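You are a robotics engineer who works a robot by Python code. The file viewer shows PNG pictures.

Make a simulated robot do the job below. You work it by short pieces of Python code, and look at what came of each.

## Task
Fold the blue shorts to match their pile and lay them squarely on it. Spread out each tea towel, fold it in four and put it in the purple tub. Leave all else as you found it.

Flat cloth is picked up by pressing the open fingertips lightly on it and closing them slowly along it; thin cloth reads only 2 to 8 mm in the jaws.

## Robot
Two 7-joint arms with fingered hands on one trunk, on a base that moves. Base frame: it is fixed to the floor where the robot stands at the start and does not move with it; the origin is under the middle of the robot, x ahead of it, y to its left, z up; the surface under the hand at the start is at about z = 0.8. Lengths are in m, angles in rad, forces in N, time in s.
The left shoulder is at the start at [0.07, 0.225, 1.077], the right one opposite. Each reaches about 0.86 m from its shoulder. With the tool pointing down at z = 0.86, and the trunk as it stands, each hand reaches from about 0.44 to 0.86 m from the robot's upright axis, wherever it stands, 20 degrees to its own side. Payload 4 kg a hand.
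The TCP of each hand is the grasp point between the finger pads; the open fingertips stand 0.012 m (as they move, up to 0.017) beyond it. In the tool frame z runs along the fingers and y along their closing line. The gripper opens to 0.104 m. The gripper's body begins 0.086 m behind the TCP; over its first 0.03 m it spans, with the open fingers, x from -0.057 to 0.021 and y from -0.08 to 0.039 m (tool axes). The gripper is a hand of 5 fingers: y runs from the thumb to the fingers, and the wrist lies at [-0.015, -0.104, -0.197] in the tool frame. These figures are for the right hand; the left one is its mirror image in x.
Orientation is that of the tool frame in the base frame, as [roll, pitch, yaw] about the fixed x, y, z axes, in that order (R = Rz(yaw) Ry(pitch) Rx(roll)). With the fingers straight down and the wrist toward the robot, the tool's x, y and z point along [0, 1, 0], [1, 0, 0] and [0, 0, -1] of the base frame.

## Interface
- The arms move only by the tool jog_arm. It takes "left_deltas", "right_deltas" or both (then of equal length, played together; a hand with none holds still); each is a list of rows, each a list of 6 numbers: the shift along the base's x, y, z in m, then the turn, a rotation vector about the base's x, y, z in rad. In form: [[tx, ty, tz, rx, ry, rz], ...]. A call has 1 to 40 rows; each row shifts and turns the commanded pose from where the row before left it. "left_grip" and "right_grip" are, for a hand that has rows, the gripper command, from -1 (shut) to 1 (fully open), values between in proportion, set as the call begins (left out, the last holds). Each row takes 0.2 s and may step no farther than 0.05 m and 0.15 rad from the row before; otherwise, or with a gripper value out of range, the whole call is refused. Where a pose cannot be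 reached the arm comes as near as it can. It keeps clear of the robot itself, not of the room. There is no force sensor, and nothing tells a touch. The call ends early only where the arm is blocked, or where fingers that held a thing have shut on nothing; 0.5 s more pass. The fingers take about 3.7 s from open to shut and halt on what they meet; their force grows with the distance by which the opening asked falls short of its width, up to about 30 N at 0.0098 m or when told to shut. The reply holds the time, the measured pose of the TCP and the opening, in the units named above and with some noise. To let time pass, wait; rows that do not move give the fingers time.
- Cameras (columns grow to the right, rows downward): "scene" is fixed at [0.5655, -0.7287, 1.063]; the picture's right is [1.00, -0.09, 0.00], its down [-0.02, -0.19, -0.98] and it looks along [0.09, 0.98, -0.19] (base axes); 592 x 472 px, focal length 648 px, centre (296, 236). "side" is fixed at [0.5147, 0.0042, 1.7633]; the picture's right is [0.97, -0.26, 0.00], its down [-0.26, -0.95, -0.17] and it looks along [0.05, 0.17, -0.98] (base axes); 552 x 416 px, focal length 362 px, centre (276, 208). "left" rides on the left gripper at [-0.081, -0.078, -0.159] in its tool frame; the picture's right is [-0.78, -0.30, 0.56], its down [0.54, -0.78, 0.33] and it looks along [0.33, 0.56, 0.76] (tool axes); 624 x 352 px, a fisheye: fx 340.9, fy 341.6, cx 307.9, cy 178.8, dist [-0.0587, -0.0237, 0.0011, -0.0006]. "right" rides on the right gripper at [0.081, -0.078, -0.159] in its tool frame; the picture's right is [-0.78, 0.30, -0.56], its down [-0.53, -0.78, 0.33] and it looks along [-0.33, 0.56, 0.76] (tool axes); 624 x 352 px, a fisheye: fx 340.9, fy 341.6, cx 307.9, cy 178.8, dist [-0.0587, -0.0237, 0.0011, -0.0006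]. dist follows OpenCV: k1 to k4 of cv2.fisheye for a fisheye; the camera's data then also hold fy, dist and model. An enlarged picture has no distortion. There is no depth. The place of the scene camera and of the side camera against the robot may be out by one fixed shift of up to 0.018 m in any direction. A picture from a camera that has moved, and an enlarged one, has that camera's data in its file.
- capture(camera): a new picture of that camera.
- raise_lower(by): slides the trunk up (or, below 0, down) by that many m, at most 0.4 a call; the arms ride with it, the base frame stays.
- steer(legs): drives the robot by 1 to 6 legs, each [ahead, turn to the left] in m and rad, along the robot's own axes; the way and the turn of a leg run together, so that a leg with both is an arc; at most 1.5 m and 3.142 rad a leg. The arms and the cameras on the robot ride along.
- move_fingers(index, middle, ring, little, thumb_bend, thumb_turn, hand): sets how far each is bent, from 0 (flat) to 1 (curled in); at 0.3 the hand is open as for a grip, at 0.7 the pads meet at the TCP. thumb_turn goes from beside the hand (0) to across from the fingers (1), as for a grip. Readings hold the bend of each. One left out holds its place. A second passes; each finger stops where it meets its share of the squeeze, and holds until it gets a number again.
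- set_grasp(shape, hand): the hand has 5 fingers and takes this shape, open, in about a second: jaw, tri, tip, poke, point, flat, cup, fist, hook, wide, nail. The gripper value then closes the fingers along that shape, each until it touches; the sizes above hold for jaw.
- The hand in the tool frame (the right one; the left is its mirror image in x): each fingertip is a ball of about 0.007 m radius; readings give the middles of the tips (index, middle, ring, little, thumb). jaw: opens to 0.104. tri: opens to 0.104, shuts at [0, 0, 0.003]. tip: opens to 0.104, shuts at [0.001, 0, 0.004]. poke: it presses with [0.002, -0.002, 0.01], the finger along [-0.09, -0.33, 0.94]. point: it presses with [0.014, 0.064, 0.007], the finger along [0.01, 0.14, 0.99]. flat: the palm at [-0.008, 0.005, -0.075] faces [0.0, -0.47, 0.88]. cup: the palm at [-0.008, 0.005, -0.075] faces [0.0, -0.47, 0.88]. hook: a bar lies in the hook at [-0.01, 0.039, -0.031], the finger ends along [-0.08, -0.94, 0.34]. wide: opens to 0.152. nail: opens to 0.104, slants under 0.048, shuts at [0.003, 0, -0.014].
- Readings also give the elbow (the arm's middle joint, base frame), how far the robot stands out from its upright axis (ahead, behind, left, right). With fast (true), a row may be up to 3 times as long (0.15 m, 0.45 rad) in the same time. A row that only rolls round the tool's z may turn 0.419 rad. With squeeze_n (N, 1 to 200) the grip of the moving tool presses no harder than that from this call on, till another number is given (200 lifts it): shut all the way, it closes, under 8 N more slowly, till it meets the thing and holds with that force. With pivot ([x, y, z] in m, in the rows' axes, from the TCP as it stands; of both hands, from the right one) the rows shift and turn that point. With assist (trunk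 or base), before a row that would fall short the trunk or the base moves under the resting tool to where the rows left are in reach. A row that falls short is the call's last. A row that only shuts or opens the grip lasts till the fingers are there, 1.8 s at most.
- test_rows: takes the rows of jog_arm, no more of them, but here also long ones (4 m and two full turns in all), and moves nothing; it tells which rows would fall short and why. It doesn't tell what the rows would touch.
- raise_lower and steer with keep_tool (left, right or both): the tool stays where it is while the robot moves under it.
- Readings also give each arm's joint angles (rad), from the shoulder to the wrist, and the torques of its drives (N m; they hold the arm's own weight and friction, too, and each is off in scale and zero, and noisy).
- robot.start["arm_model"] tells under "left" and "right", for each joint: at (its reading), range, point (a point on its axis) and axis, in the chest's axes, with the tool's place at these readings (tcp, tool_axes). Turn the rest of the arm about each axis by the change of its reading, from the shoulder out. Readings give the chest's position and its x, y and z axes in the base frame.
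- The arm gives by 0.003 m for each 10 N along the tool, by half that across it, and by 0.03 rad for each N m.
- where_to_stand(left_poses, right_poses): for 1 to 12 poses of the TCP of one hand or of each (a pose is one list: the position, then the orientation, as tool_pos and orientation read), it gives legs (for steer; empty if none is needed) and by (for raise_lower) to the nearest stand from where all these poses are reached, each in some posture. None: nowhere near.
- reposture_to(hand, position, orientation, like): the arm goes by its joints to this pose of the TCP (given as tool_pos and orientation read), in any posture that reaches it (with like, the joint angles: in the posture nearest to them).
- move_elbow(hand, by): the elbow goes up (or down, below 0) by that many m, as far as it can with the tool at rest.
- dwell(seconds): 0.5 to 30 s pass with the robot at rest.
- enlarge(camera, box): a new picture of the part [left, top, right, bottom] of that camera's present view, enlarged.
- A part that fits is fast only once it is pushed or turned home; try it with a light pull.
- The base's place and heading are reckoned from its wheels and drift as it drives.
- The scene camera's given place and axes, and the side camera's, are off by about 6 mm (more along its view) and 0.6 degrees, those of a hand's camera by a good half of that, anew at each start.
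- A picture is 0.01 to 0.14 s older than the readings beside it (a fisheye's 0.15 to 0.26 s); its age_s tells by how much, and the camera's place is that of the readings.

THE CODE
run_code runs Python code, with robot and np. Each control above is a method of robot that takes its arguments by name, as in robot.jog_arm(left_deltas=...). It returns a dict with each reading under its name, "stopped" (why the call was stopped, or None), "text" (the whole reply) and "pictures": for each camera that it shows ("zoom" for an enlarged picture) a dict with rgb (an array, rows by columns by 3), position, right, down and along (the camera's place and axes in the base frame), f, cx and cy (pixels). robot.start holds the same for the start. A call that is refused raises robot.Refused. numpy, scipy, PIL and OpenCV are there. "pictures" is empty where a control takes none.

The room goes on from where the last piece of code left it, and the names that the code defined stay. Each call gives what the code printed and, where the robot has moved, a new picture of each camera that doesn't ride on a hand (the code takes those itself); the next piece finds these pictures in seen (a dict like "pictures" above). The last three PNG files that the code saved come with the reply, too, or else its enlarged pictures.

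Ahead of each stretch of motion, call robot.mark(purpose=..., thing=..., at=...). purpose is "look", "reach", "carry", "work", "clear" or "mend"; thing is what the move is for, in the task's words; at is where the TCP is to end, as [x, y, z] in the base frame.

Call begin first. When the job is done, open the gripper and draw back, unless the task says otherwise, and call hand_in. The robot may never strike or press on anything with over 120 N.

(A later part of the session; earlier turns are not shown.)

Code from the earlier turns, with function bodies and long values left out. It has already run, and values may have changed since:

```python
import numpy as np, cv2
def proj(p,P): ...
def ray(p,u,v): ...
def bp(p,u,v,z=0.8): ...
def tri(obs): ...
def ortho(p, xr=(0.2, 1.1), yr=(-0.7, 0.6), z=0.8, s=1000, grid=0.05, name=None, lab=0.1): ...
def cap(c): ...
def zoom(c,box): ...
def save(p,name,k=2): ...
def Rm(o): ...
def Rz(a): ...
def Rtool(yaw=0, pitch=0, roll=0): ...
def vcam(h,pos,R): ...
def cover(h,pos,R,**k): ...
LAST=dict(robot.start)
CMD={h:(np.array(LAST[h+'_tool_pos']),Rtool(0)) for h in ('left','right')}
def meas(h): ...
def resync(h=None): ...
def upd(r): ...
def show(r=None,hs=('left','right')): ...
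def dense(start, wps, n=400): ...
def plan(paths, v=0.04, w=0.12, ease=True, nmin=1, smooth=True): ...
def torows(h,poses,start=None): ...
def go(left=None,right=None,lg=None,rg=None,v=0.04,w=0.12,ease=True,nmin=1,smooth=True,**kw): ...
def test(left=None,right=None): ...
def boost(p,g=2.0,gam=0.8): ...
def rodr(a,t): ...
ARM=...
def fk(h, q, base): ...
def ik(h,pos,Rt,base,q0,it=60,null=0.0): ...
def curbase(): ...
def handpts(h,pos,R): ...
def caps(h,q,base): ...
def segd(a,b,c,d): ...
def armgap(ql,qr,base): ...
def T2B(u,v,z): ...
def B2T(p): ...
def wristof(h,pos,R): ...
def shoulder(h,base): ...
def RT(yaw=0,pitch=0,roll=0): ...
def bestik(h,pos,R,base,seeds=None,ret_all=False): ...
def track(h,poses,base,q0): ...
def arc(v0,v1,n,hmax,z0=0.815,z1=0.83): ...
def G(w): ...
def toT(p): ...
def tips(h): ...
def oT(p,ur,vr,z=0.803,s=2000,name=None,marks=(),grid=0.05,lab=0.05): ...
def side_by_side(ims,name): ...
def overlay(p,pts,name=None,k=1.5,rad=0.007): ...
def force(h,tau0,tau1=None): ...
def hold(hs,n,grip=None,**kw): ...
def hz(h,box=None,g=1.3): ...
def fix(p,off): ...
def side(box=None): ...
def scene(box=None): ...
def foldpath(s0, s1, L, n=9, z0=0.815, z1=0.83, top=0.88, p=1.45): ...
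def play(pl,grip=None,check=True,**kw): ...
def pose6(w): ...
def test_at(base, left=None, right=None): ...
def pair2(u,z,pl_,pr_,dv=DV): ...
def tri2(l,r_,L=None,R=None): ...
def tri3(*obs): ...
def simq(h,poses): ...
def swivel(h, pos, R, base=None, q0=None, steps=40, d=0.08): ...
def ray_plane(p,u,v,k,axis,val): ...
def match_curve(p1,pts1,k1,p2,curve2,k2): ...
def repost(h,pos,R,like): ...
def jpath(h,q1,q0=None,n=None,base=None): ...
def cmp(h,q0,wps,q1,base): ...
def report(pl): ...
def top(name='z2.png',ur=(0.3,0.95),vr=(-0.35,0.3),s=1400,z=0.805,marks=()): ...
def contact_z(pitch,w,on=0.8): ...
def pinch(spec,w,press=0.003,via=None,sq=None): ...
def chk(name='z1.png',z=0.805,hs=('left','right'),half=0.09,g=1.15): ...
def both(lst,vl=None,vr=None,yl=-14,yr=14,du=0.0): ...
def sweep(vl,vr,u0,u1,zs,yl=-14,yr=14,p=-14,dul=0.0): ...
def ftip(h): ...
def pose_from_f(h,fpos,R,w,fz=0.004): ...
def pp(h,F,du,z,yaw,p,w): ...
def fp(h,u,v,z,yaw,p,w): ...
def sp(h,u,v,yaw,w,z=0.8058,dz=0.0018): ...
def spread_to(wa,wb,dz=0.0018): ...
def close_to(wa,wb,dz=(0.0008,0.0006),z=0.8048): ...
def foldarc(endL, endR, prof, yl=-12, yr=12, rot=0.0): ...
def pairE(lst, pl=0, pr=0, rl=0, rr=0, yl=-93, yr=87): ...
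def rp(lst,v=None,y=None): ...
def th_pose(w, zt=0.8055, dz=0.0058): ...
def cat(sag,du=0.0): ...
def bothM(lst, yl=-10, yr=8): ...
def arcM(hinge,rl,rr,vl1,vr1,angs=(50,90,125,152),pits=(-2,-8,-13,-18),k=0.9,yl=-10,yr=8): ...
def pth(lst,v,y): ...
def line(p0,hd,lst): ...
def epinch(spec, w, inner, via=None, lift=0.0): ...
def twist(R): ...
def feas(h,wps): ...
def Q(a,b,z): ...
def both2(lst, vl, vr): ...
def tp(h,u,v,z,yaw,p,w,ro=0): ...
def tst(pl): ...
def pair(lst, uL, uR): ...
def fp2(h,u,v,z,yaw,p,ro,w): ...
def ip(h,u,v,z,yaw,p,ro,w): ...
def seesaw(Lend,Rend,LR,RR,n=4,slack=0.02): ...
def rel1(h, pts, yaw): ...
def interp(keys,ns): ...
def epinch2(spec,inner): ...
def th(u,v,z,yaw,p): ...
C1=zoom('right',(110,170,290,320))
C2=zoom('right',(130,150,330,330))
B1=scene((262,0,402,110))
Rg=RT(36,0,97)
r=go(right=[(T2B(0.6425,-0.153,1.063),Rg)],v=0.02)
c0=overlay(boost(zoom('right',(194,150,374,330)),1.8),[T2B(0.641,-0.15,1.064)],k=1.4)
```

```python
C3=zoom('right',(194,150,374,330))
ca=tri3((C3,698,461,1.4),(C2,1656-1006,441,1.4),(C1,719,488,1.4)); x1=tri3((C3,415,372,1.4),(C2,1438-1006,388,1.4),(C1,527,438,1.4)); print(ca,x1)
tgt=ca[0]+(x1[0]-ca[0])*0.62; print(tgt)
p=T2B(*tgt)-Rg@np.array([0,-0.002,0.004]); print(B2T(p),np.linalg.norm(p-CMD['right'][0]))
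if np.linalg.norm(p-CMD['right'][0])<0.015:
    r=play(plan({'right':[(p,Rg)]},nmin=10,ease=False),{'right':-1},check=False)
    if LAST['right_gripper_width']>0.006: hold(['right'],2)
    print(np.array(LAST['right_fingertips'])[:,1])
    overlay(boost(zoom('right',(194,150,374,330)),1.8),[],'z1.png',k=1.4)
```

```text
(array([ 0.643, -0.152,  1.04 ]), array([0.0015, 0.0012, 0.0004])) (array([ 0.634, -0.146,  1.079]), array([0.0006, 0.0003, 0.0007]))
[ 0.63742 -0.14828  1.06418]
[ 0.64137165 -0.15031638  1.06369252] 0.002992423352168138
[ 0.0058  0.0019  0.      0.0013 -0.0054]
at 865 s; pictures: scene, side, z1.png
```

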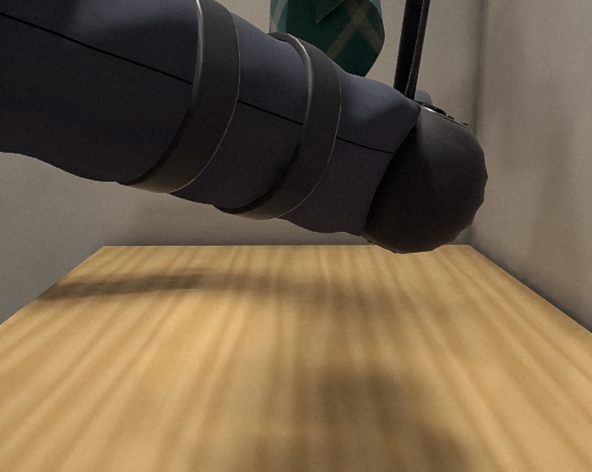

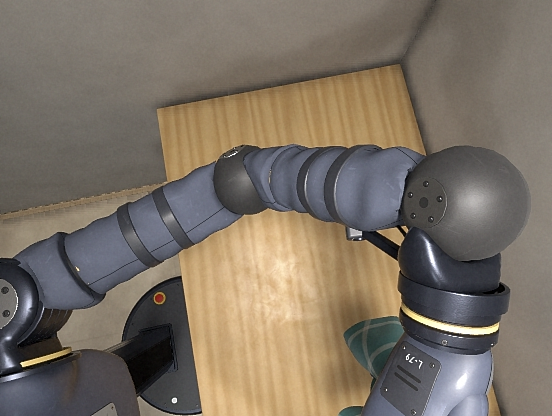

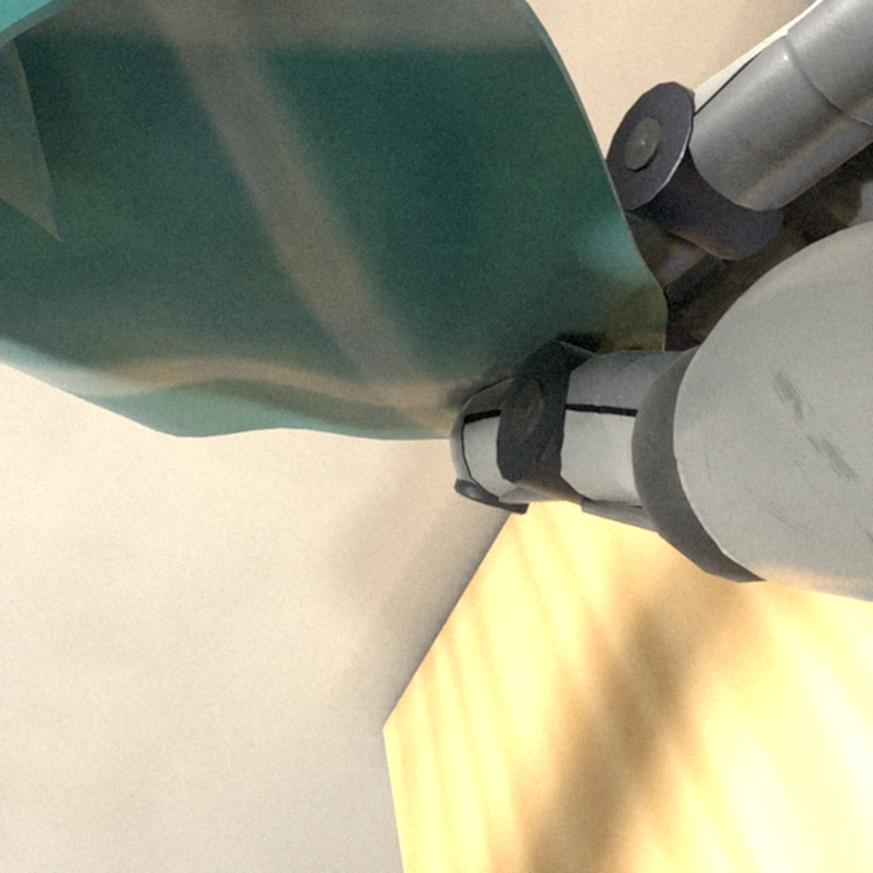

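```python
robot.mark(purpose='work',thing='teal tea towel, spread out',at=list(T2B(0.74,-0.275,1.41)))
Lw=[(T2B(0.635,-0.08,1.42),RT(-115,25,40)),(T2B(0.68,0.0,1.37),RT(-65,36,8)),(T2B(0.72,0.065,1.29),RT(-10,28,-8))]
Rw=[(T2B(0.66,-0.20,1.11),RT(25,8,70)),(T2B(0.695,-0.255,1.18),RT(12,18,38)),(T2B(0.725,-0.275,1.27),RT(0,28,8))]
pl=plan({'left':Lw,'right':Rw},v=0.035,w=0.13); report(pl); print(tst(pl)[:40])
```

```text
left 19 rows; ikerr 0.0 elbow end [0.37 0.34 1.25] minz 1.25 max v 0.34 wrist minz 1.41 q end [ 1.31  0.98 -0.83  1.93  1.01 -1.14  0.71] margin [1.49 0.77 1.74 0.58 0.74 0.48 1.46] max step 0.17
right 19 rows; ikerr 0.0003 elbow end [ 0.34 -0.5   1.54] minz 1.13 max v -0.5 wrist minz 1.04 q end [ 2.61  0.42 -2.57  1.98  0.81 -0.62  2.07] margin [0.36 0.82 0.   0.53 2.05 1.06 0.  ] max step 0.44
span [0.318 0.374] gap 0.197
every row is in reach
left fingertips at
at 865 s; pictures: scene, side
```

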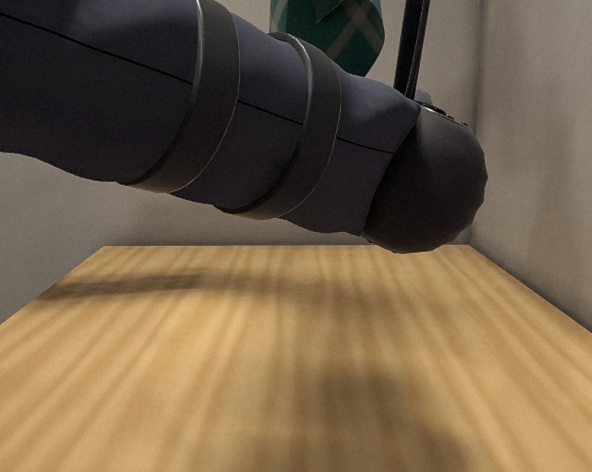

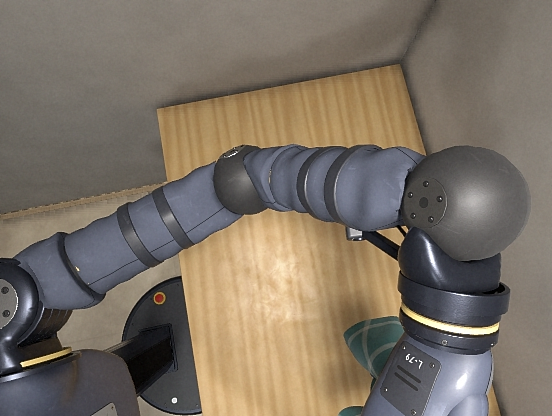

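```python
Rw=[(T2B(0.67,-0.20,1.11),RT(-8,0,72)),(T2B(0.70,-0.255,1.18),RT(-32,12,42)),(T2B(0.725,-0.275,1.27),RT(-20,29,15))]
pl=plan({'left':Lw,'right':Rw},v=0.035,w=0.13); report(pl); print(tst(pl)[:40])
qs,_=track('right',pl['right'],curbase(),LAST['right_joint angles']); print(qs[::2].round(2))
```

```text
left 21 rows; ikerr 0.0002 elbow end [0.37 0.34 1.25] minz 1.25 max v 0.34 wrist minz 1.41 q end [ 1.31  0.98 -0.83  1.93  1.   -1.14  0.71] margin [1.48 0.76 1.74 0.58 0.73 0.48 1.45] max step 0.17
right 21 rows; ikerr 0.0001 elbow end [ 0.4  -0.54  1.47] minz 1.13 max v -0.54 wrist minz 1.03 q end [ 2.28  0.57 -2.11  1.99  0.83 -1.21  2.01] margin [0.69 0.97 0.46 0.38 2.03 0.8  0.07] max step 0.19
span [0.318 0.376] gap 0.168
every row is in reach
left fingertips at
[[ 0.96  0.57 -1.34  1.23 -0.13  0.89  2.8 ]
 [ 0.97  0.73 -1.35  1.51 -0.17  0.52  2.82]
 [ 1.05  0.85 -1.42  1.74 -0.21  0.15  2.89]
 [ 1.27  0.92 -1.64  1.94 -0.19 -0.23  2.93]
 [ 1.58  0.91 -1.89  2.06  0.05 -0.53  2.81]
 [ 1.8   0.86 -2.01  2.12  0.3  -0.78  2.66]
 [ 1.96  0.77 -2.04  2.14  0.5  -1.04  2.56]
 [ 2.06  0.7  -2.06  2.11  0.63 -1.13  2.43]
 [ 2.15  0.66 -2.08  2.07  0.71 -1.16  2.27]
 [ 2.23  0.61 -2.1   2.02  0.78 -1.19  2.12]
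 [ 2.28  0.57 -2.11  1.99  0.83 -1.21  2.01]]
at 865 s; pictures: scene, side
```

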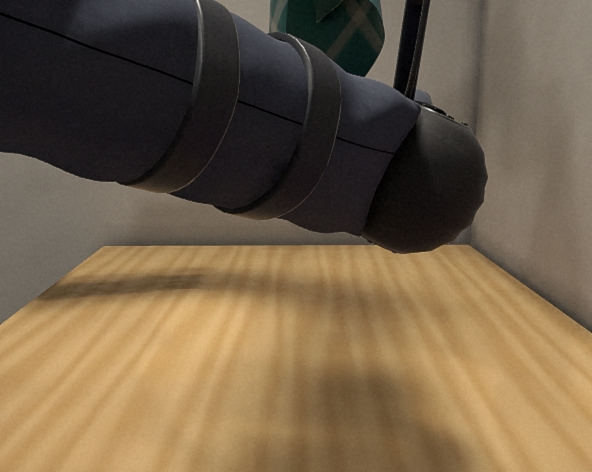

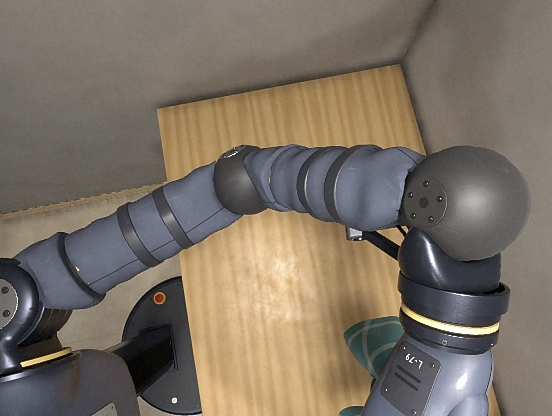

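```python
for Rw in ([(T2B(0.70,-0.16,1.095),RT(-40,0,62)),(T2B(0.74,-0.225,1.15),RT(-42,12,38)),(T2B(0.75,-0.27,1.25),RT(-20,29,15))],
           [(T2B(0.72,-0.16,1.105),RT(-25,0,66)),(T2B(0.76,-0.22,1.15),RT(-40,12,40)),(T2B(0.76,-0.27,1.25),RT(-20,29,15))]):
    Lw=[(T2B(0.66,-0.06,1.42),RT(-110,26,38)),(T2B(0.70,0.015,1.36),RT(-62,36,7)),(T2B(0.74,0.07,1.28),RT(-10,28,-8))]
    pl=plan({'left':Lw,'right':Rw},v=0.035,w=0.13); report(pl); print(tst(pl)[:40])
```

```text
left 24 rows; ikerr 0.0001 elbow end [0.38 0.33 1.24] minz 1.24 max v 0.33 wrist minz 1.4 q end [ 1.29  0.96 -0.83  1.87  0.99 -1.1   0.67] margin [1.48 0.75 1.74 0.65 0.73 0.47 1.43] max step 0.18
right 24 rows; ikerr 0.0001 elbow end [ 0.44 -0.56  1.36] minz 1.12 max v -0.53 wrist minz 1.03 q end [ 1.85  0.63 -1.67  1.91  0.63 -1.4   1.76] margin [1.12 0.94 0.9  0.49 2.23 0.53 0.11] max step 0.22
span [0.321 0.378] gap 0.159
every row is in reach
left fingertips at
left 22 rows; ikerr 0.0001 elbow end [0.38 0.33 1.24] minz 1.24 max v 0.33 wrist minz 1.4 q end [ 1.29  0.96 -0.83  1.87  0.99 -1.1   0.67] margin [1.48 0.76 1.74 0.65 0.73 0.47 1.44] max step 0.18
right 22 rows; ikerr 0.0001 elbow end [ 0.43 -0.54  1.42] minz 1.12 max v -0.53 wrist minz 1.03 q end [ 2.07  0.57 -1.96  1.87  0.73 -1.24  1.91] margin [0.89 0.92 0.61 0.59 2.14 0.73 0.05] max step 0.21
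span [0.32  0.377] gap 0.159
every row is in reach
left fingertips at
at 865 s; pictures: scene, side
```

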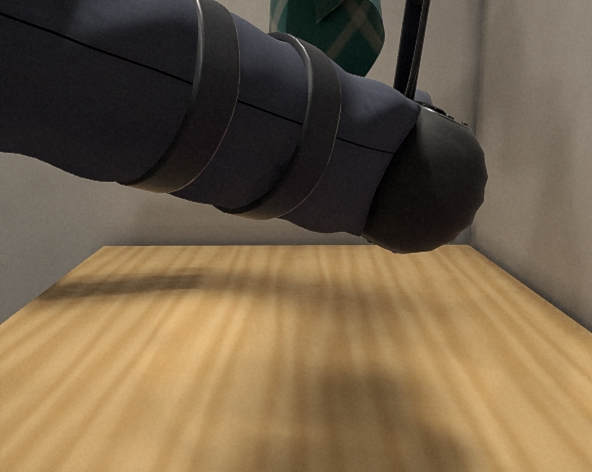

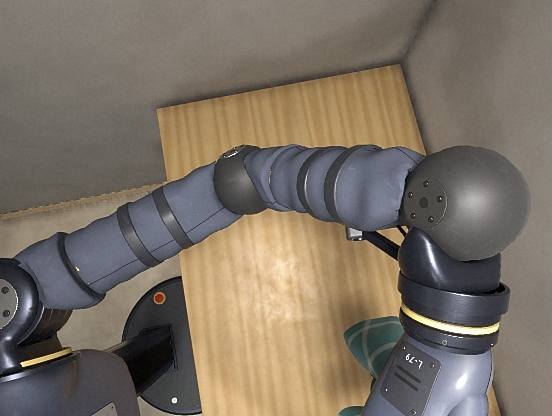

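```python
Rw=[(T2B(0.70,-0.16,1.095),RT(-40,0,62)),(T2B(0.74,-0.225,1.15),RT(-42,12,38)),(T2B(0.75,-0.27,1.25),RT(-20,29,15))]
pl=plan({'left':Lw,'right':Rw},v=0.035,w=0.13)
r=play(pl); show(r); print(np.array(LAST['right_fingertips'])[:,1])
a=side(); b=scene()
side_by_side([overlay(a,[],k=1.5),overlay(boost(b,1.5),[],k=1.5)],'z1.png')
side_by_side([hz('left'),hz('right',g=1.6)],'z2.png')
side_by_side([overlay(boost(cap('left'),1.2),[],k=1.5),overlay(boost(cap('right'),1.2),[],k=1.5)],'z3.png')
```

```text
t 869.8 stopped: None base [0.0964, -0.1605, -0.067] chest z 1.2849
  left [0.7422 0.0245 1.2802] err [-0.7 -0.2  0.2] 0.3deg w 0.0 q [1.292, 0.958, -0.824, 1.871, 0.991, -1.1, 0.67] elb [0.395, 0.308, 1.242]
  right [ 0.7297 -0.3144  1.2504] err [-2.4  0.9  0.4] 0.2deg w 0.0 q [1.597, 0.616, -1.356, 1.911, 0.513, -1.525, 1.571] elb [0.421, -0.582, 1.297]
[ 0.0039  0.0004  0.      0.0013 -0.0054]
at 871 s; pictures: scene, side, z1.png, z2.png, z3.png
```

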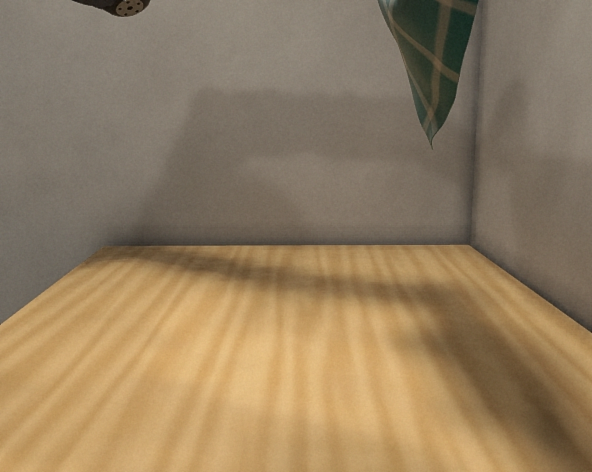

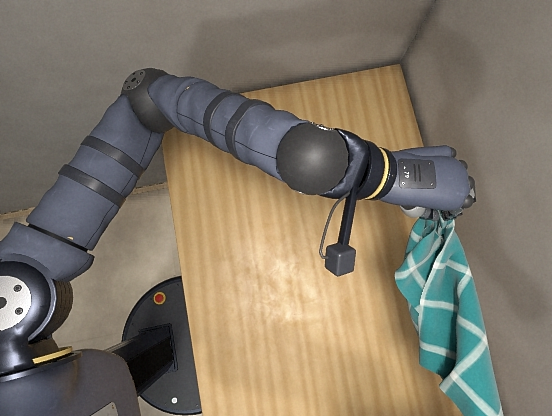

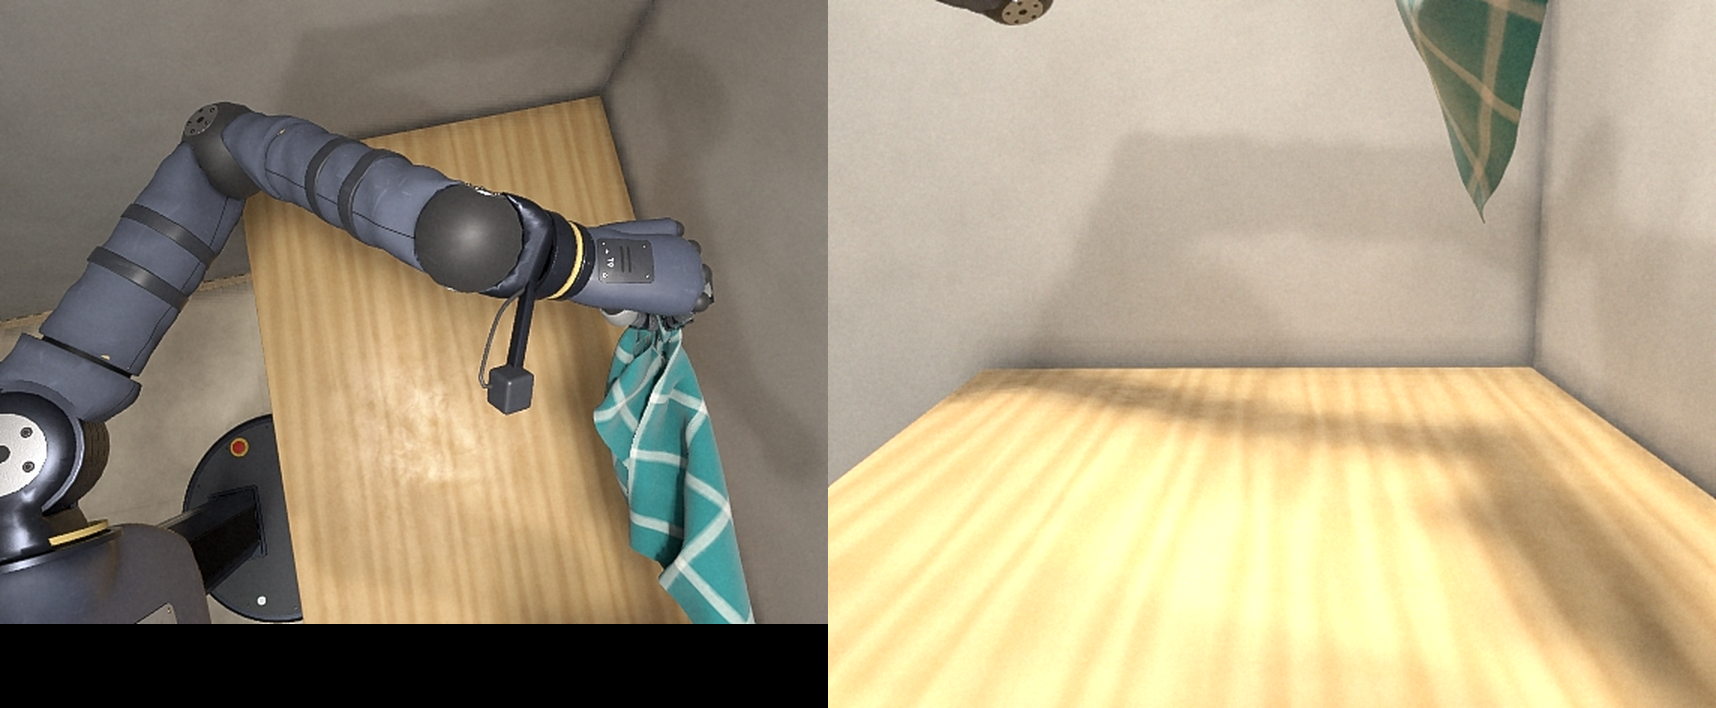

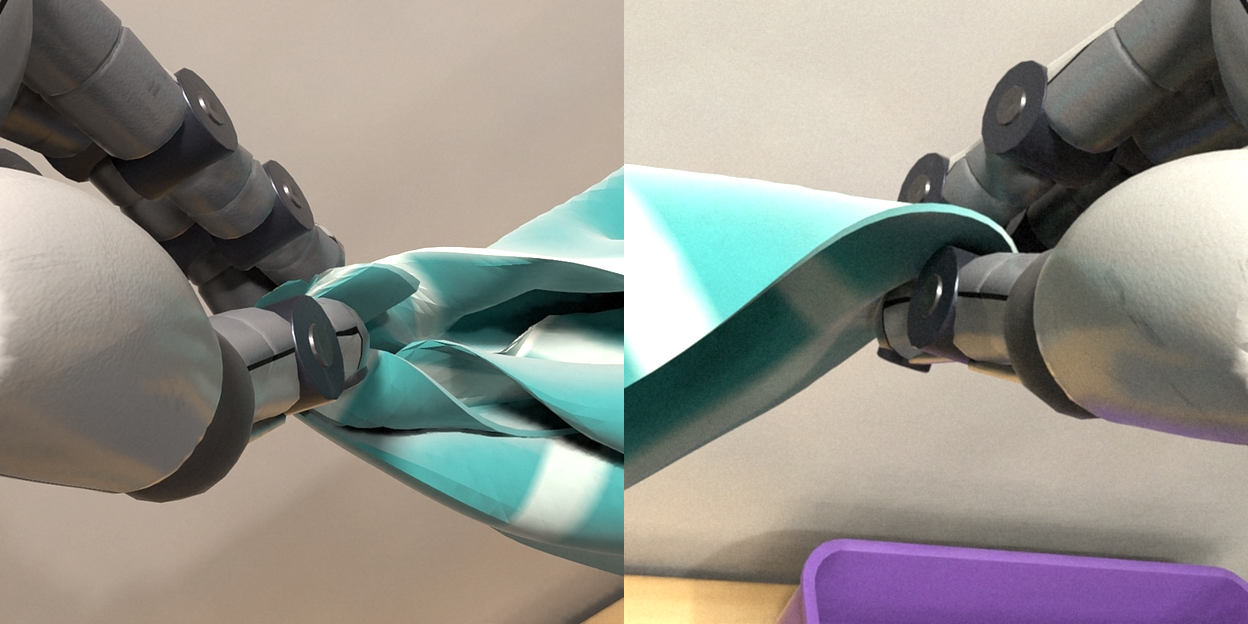

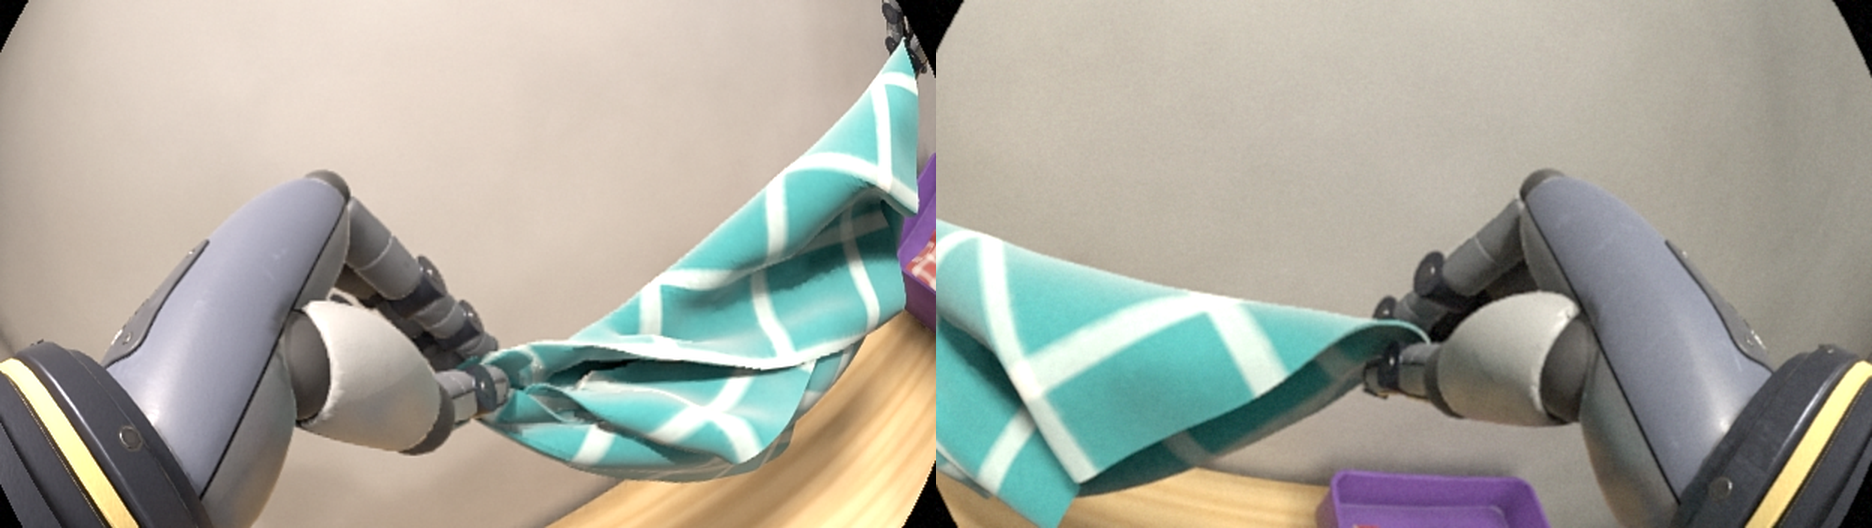

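```python
show()
```

```text
t 869.8 stopped: None base [0.0964, -0.1605, -0.067] chest z 1.2849
  left [0.7422 0.0245 1.2802] err [-0.7 -0.2  0.2] 0.3deg w 0.0 q [1.292, 0.958, -0.824, 1.871, 0.991, -1.1, 0.67] elb [0.395, 0.308, 1.242]
  right [ 0.7297 -0.3144  1.2504] err [-2.4  0.9  0.4] 0.2deg w 0.0 q [1.597, 0.616, -1.356, 1.911, 0.513, -1.525, 1.571] elb [0.421, -0.582, 1.297]
at 871 s; pictures: none, as the robot has not moved
```

```python
S=scene(); D=side()
a=overlay(S,[meas('left')[0],meas('right')[0]],k=1.5); b=overlay(D,[meas('left')[0],meas('right')[0]],k=1.7)
side_by_side([a,b],'z1.png')
side_by_side([hz('left'),hz('right')],'z2.png')
print(LAST['right_fingertips'],LAST['left_fingertips'])
```

```text
[[0.0087, 0.0039, 0.005], [-0.0109, 0.0004, 0.0037], [-0.0276, 0.0, 0.0001], [-0.043, 0.0013, -0.0121], [0.0, -0.0054, 0.0041]] [[-0.0026, 0.0051, 0.0047], [0.0102, 0.0023, 0.0038], [0.0278, -0.0006, 0.0004], [0.0426, 0.0014, -0.0125], [-0.001, -0.0117, 0.0043]]
at 871 s; pictures: z1.png, z2.png
```

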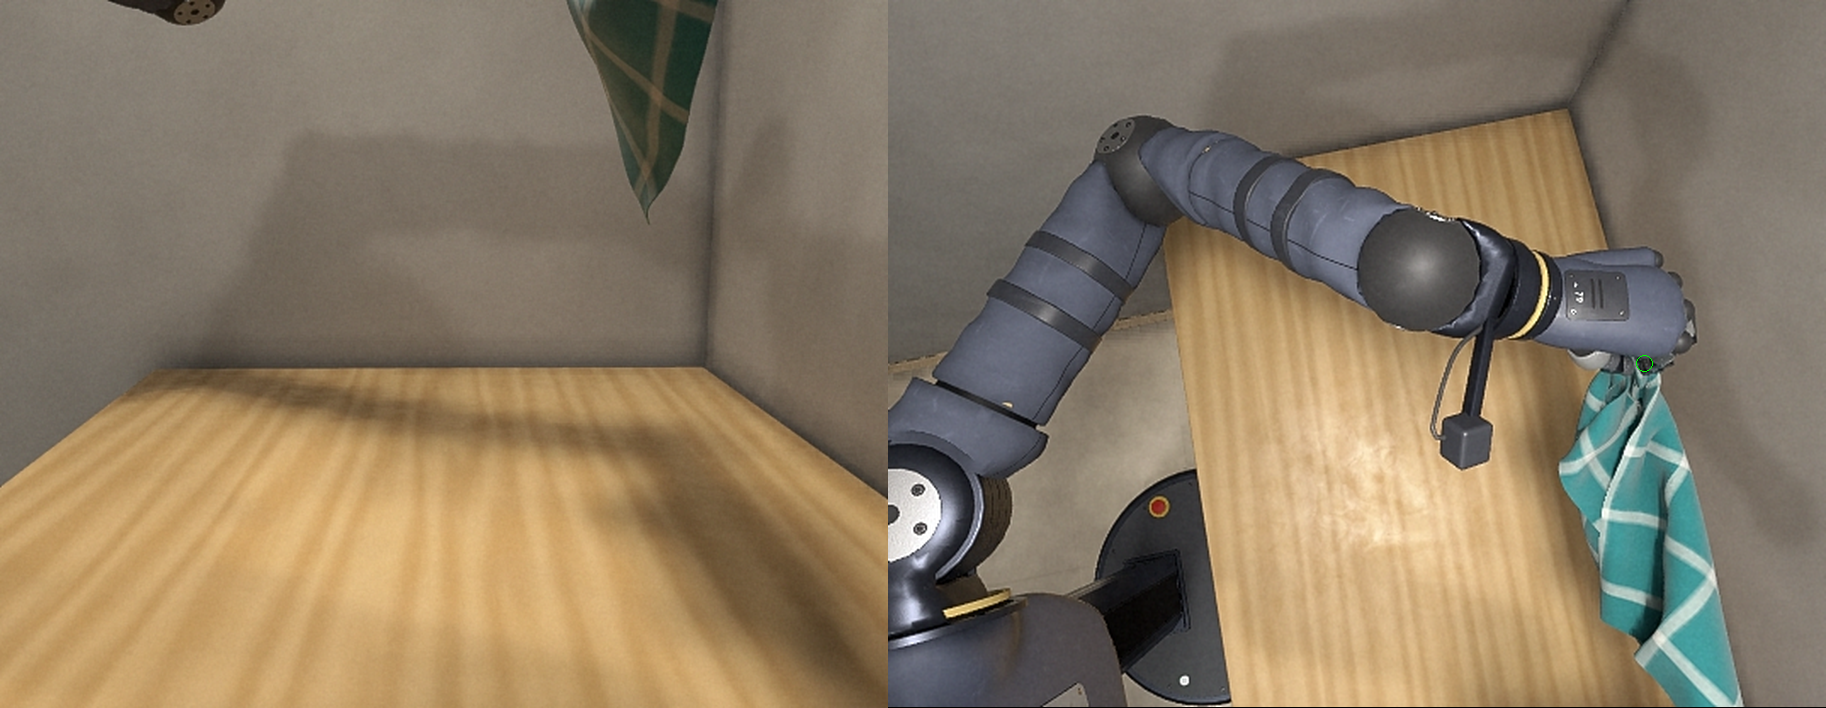

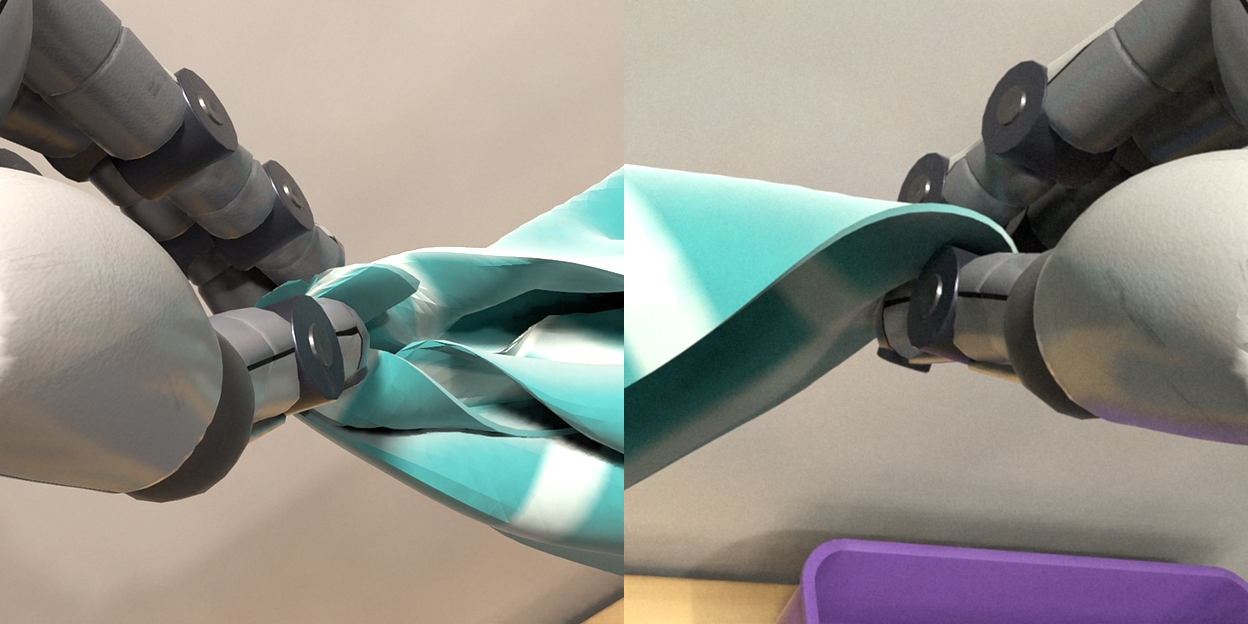

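```python
ss=seesaw((0.675,-0.145,1.125),(0.75,-0.275,1.41),RT(52,2,-50),RT(-15,40,-2),slack=0.01)
pl=plan(ss,v=0.03,w=0.11); report(pl); print(tst(pl))
for h in ss: print(h,[B2T(p).round(3) for p,R in ss[h]])
```

```text
left 12 rows; ikerr 0.0 elbow end [0.43 0.14 1.09] minz 1.09 max v 0.33 wrist minz 1.24 q end [ 0.88  0.26 -1.03  2.04 -0.08 -1.84  2.17] margin [1.7  0.66 1.54 0.35 1.93 0.17 0.83] max step 0.19
right 12 rows; ikerr 0.0003 elbow end [ 0.46 -0.51  1.39] minz 1.3 max v -0.51 wrist minz 1.37 q end [ 1.92  0.46 -1.36  1.7   0.58 -1.69  1.25] margin [1.05 0.86 1.21 0.62 2.27 0.32 1.46] max step 0.04
span [0.32  0.339] gap 0.12
every row is in reach
left fingertips at the last pose, as now bent (base frame): [[0.672, -0.186, 1.124], [0.664, -0.182, 1.115], [0.65, -0.175, 1.103], [0.638, -0.159, 1.1], [0.66, -0.197, 1.123]]
right fingertips at the last pose, as now bent (base frame): 
left [array([0.72 , 0.033, 1.231]), array([ 0.703, -0.017,  1.188]), array([ 0.688, -0.077,  1.152]), array([ 0.675, -0.145,  1.125])]
right [array([ 0.753, -0.288,  1.3  ]), array([ 0.755, -0.293,  1.345]), array([ 0.754, -0.288,  1.382]), array([ 0.75 , -0.275,  1.41 ])]
at 871 s; pictures: scene, side
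```

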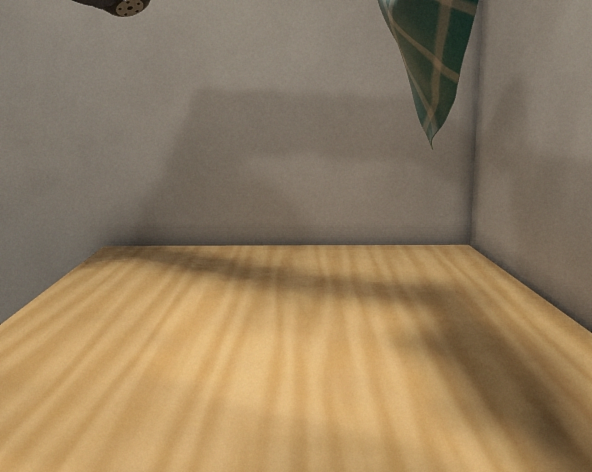

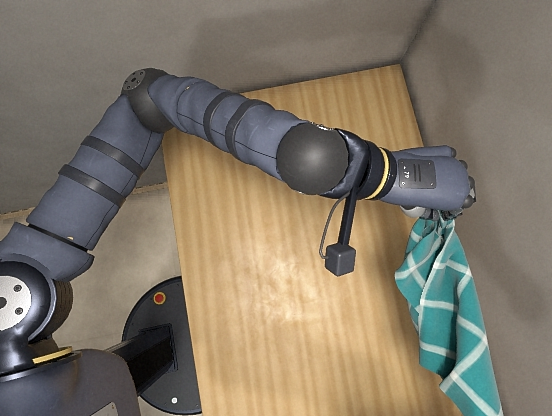

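```python
robot.mark(purpose='work',thing='teal tea towel, spread out',at=list(map(float,T2B(0.75,-0.275,1.41))))
play(pl); show()
print(LAST['right_fingertips'])
side_by_side([hz('left'),hz('right')],'z2.png')
```

```text
t 873.5 stopped: None base [0.0964, -0.1605, -0.067] chest z 1.285
  left [ 0.6638 -0.1859  1.1245] err [-1.1  0.  -0.5] 0.4deg w 0.0 q [0.878, 0.251, -1.03, 2.044, -0.086, -1.845, 2.171] elb [0.44, 0.108, 1.086]
  right [ 0.7296 -0.3192  1.4094] err [-2.2  1.1 -0.6] 0.3deg w 0.0 q [1.927, 0.457, -1.365, 1.703, 0.585, -1.693, 1.258] elb [0.427, -0.536, 1.395]
[[0.0087, 0.0039, 0.005], [-0.0109, 0.0004, 0.0037], [-0.0276, 0.0, 0.0001], [-0.043, 0.0013, -0.0121], [-0.0012, -0.0051, 0.0035]]
at 874 s; pictures: scene, side, z2.png
```

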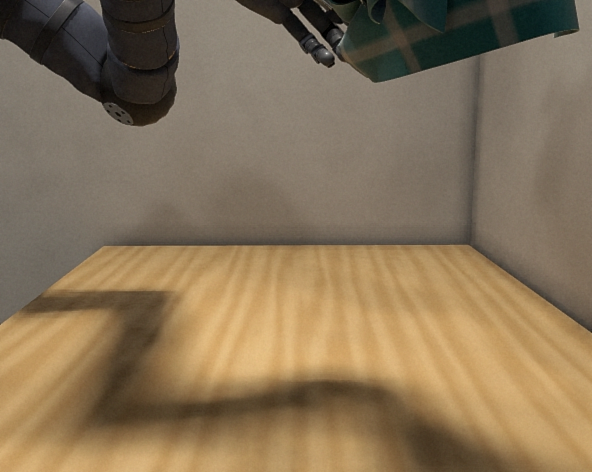

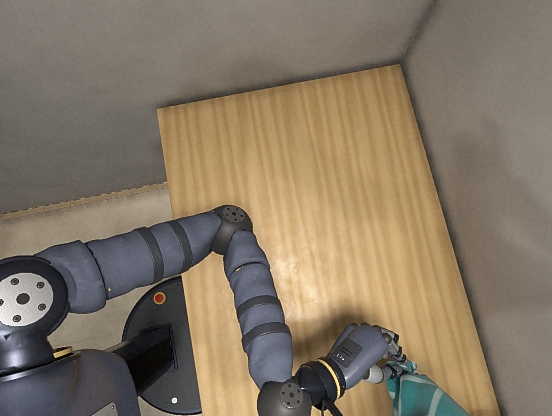

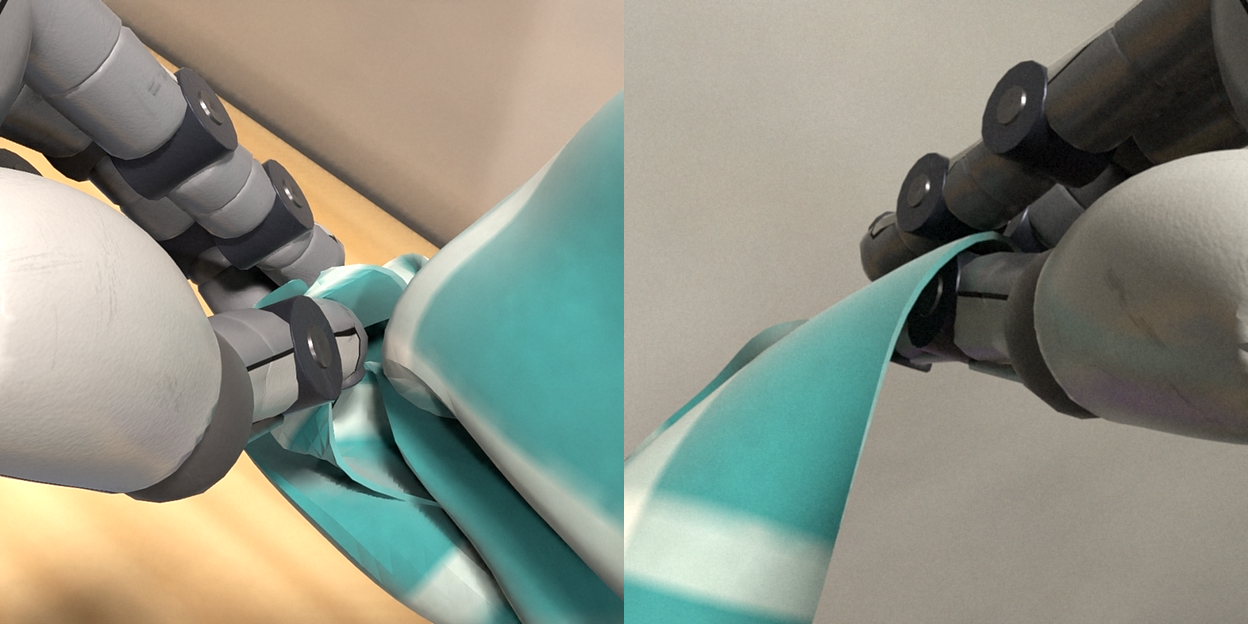

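```python
pl=plan({'left':[(T2B(0.668,-0.138,1.118),RT(52,2,-50)),(T2B(0.645,-0.115,1.07),RT(52,1,-52)),(T2B(0.62,-0.10,1.01),RT(52,0,-54))]},v=0.018,w=0.08,nmin=9); report(pl)
robot.mark(purpose='clear',thing='teal tea towel, let the bunch go',at=list(map(float,T2B(0.62,-0.10,1.01))))
hold(['left'],3,{'left':G(0.055)},check=False)
play(pl); upd(robot.dwell(seconds=1.5)); show()
print(LAST['right_fingertips'])
L1=cap('left'); R1=cap('right')
side_by_side([overlay(L1,[],k=1.5),overlay(R1,[],k=1.5)],'z2.png')
```

```text
left 9 rows; ikerr 0.0002 elbow end [0.34 0.21 1.04] minz 1.04 max v 0.21 wrist minz 1.11 q end [ 0.57  0.5  -1.16  2.17 -0.31 -1.6   2.41] margin [1.72 0.68 1.41 0.34 2.55 0.17 0.59] max step 0.04
t 881.0 stopped: None base [0.0964, -0.1605, -0.067] chest z 1.2846
  left [ 0.6114 -0.1383  1.0101] err [-1.3 -0.6  0.1] 0.3deg w 0.0536 q [0.571, 0.496, -1.162, 2.173, -0.318, -1.609, 2.409] elb [0.358, 0.189, 1.037]
  right [ 0.729  -0.319   1.4101] err [-2.8  1.3  0.1] 0.3deg w 0.0 q [1.929, 0.457, -1.363, 1.703, 0.586, -1.695, 1.257] elb [0.427, -0.536, 1.395]
[[0.0087, 0.0039, 0.005], [-0.0109, 0.0004, 0.0037], [-0.0276, 0.0, 0.0001], [-0.043, 0.0013, -0.0121], [-0.0012, -0.0051, 0.0035]]
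at 882 s; pictures: scene, side, z2.png
```

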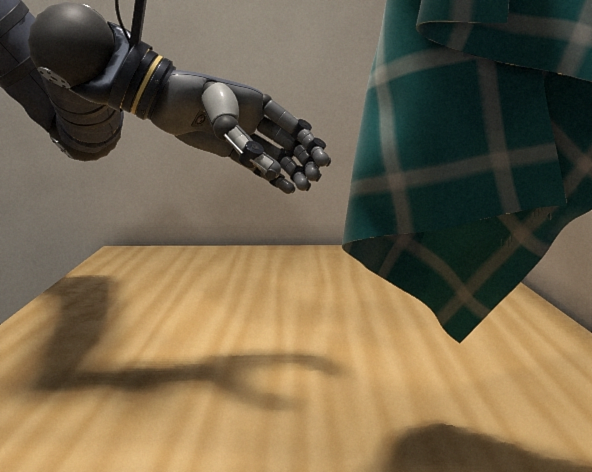

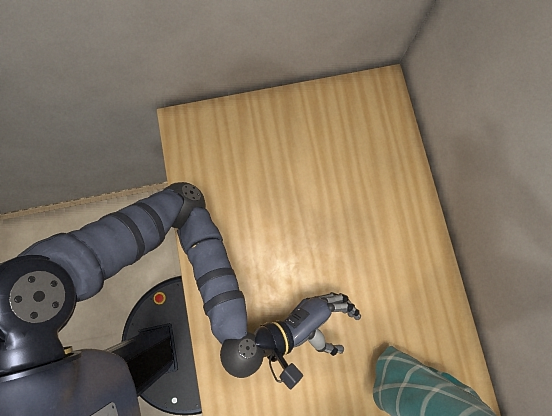

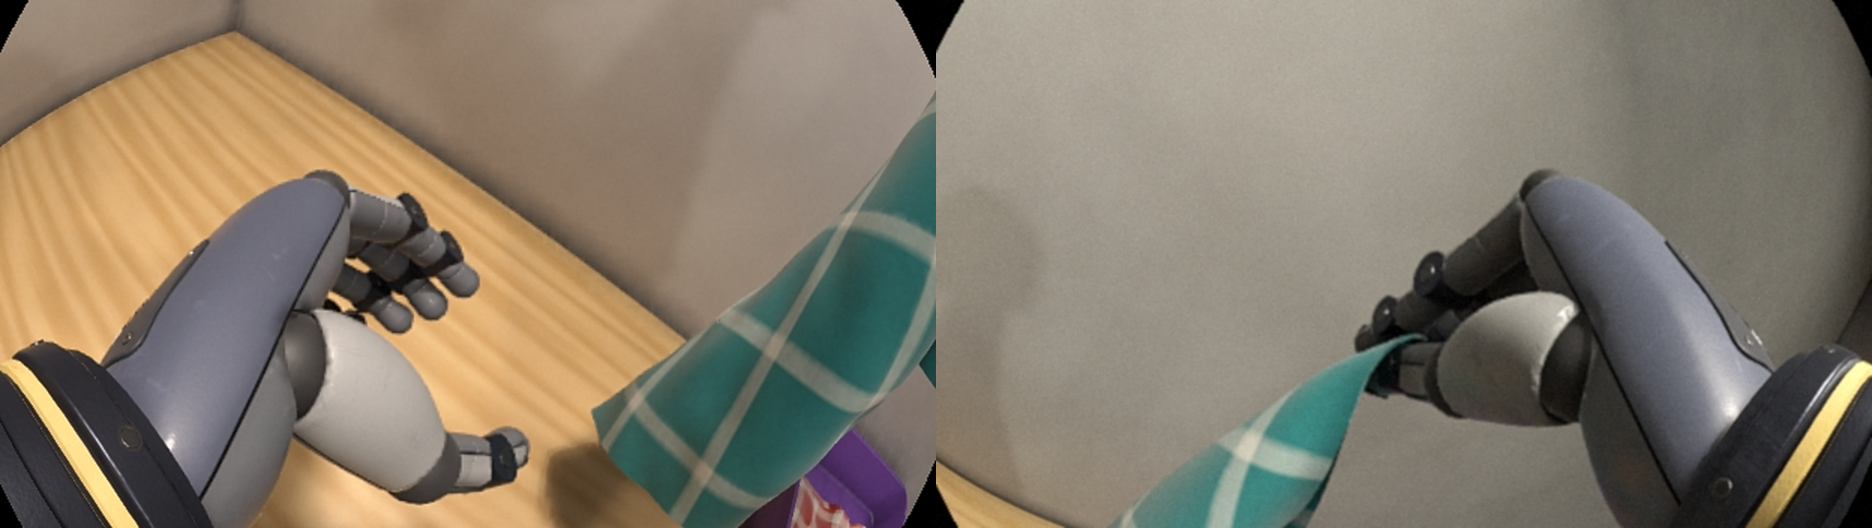

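```python
S=scene((300,0,592,360)); print(S['rgb'].shape)
D=side((330,300,552,416)); print(D['rgb'].shape)
overlay(boost(S,1.6,0.8),[],'z1.png',k=2.0)
overlay(boost(D,1.0,1.0),[],'z2.png',k=2.0)
L1=cap('left'); R1=cap('right')
side_by_side([overlay(zoom('left',(360,0,624,352)),[],k=2.0),overlay(boost(zoom('right',(60,180,360,352)),1.3,0.9),[],k=1.5)],'z3.png')
```

```text
(472, 592, 3)
(416, 552, 3)
at 884 s; pictures: z1.png, z2.png
```

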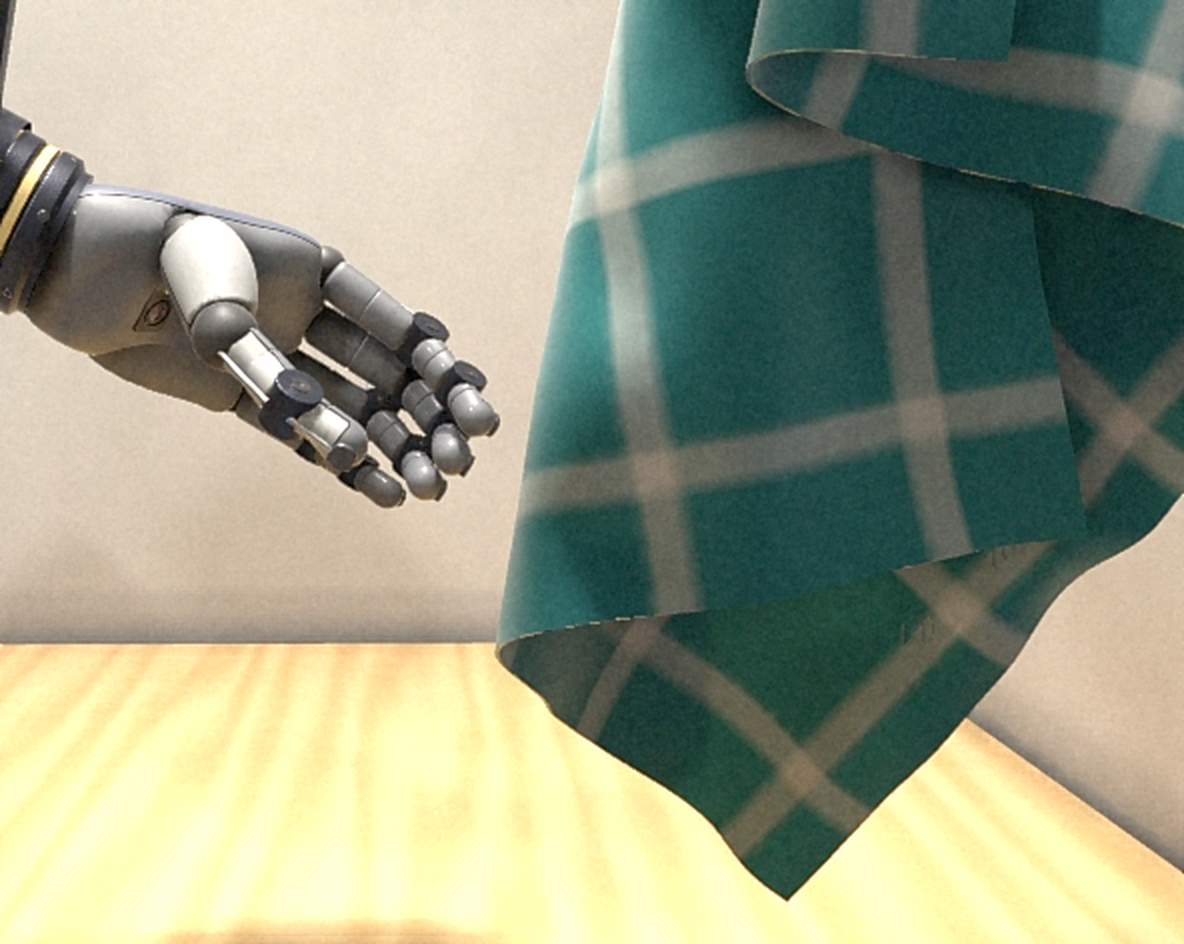

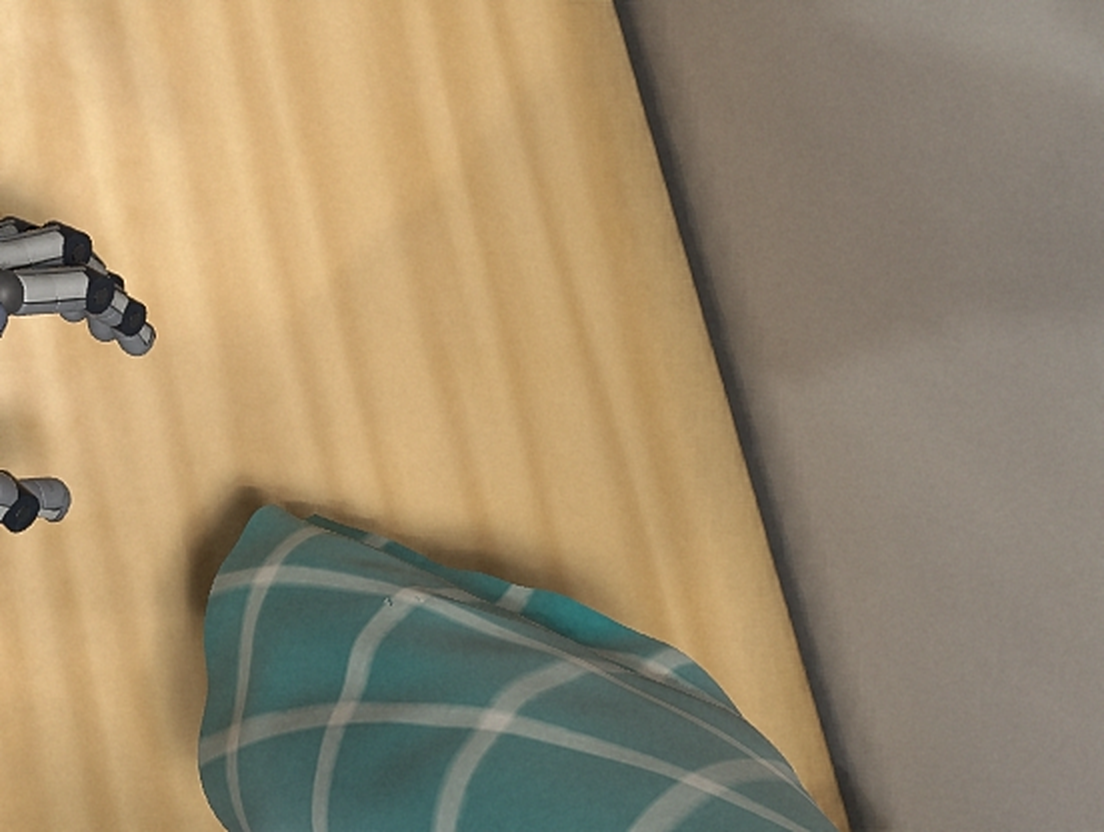

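```python
R2=zoom('right',(100,190,340,352)); overlay(boost(R2,1.4,0.85),[],'z1.png',k=2.0)
L2=zoom('left',(400,0,624,352)); overlay(boost(L2,1.1,0.95),[],'z2.png',k=2.0)
H=meas('right')[0]
def onray(p,x,y,k,H,r):
    o=p['position']; d=(ray_plane(p,x/k,y/k,0.5)-o) if False else None
print(ARM['right']['rng'],ARM['left']['rng'])
```

```text
[[-1.15192  2.96706]
 [-0.40143  2.56563]
 [-2.56563  2.56563]
 [ 0.03491  2.51327]
 [-2.86234  2.86234]
 [-2.00713  2.00713]
 [-3.00197  3.00197]] [[-1.15192  2.96706]
 [-0.40143  2.56563]
 [-2.56563  2.56563]
 [ 0.03491  2.51327]
 [-2.86234  2.86234]
 [-2.00713  2.00713]
 [-3.00197  3.00197]]
at 884 s; pictures: z1.png, z2.png
```

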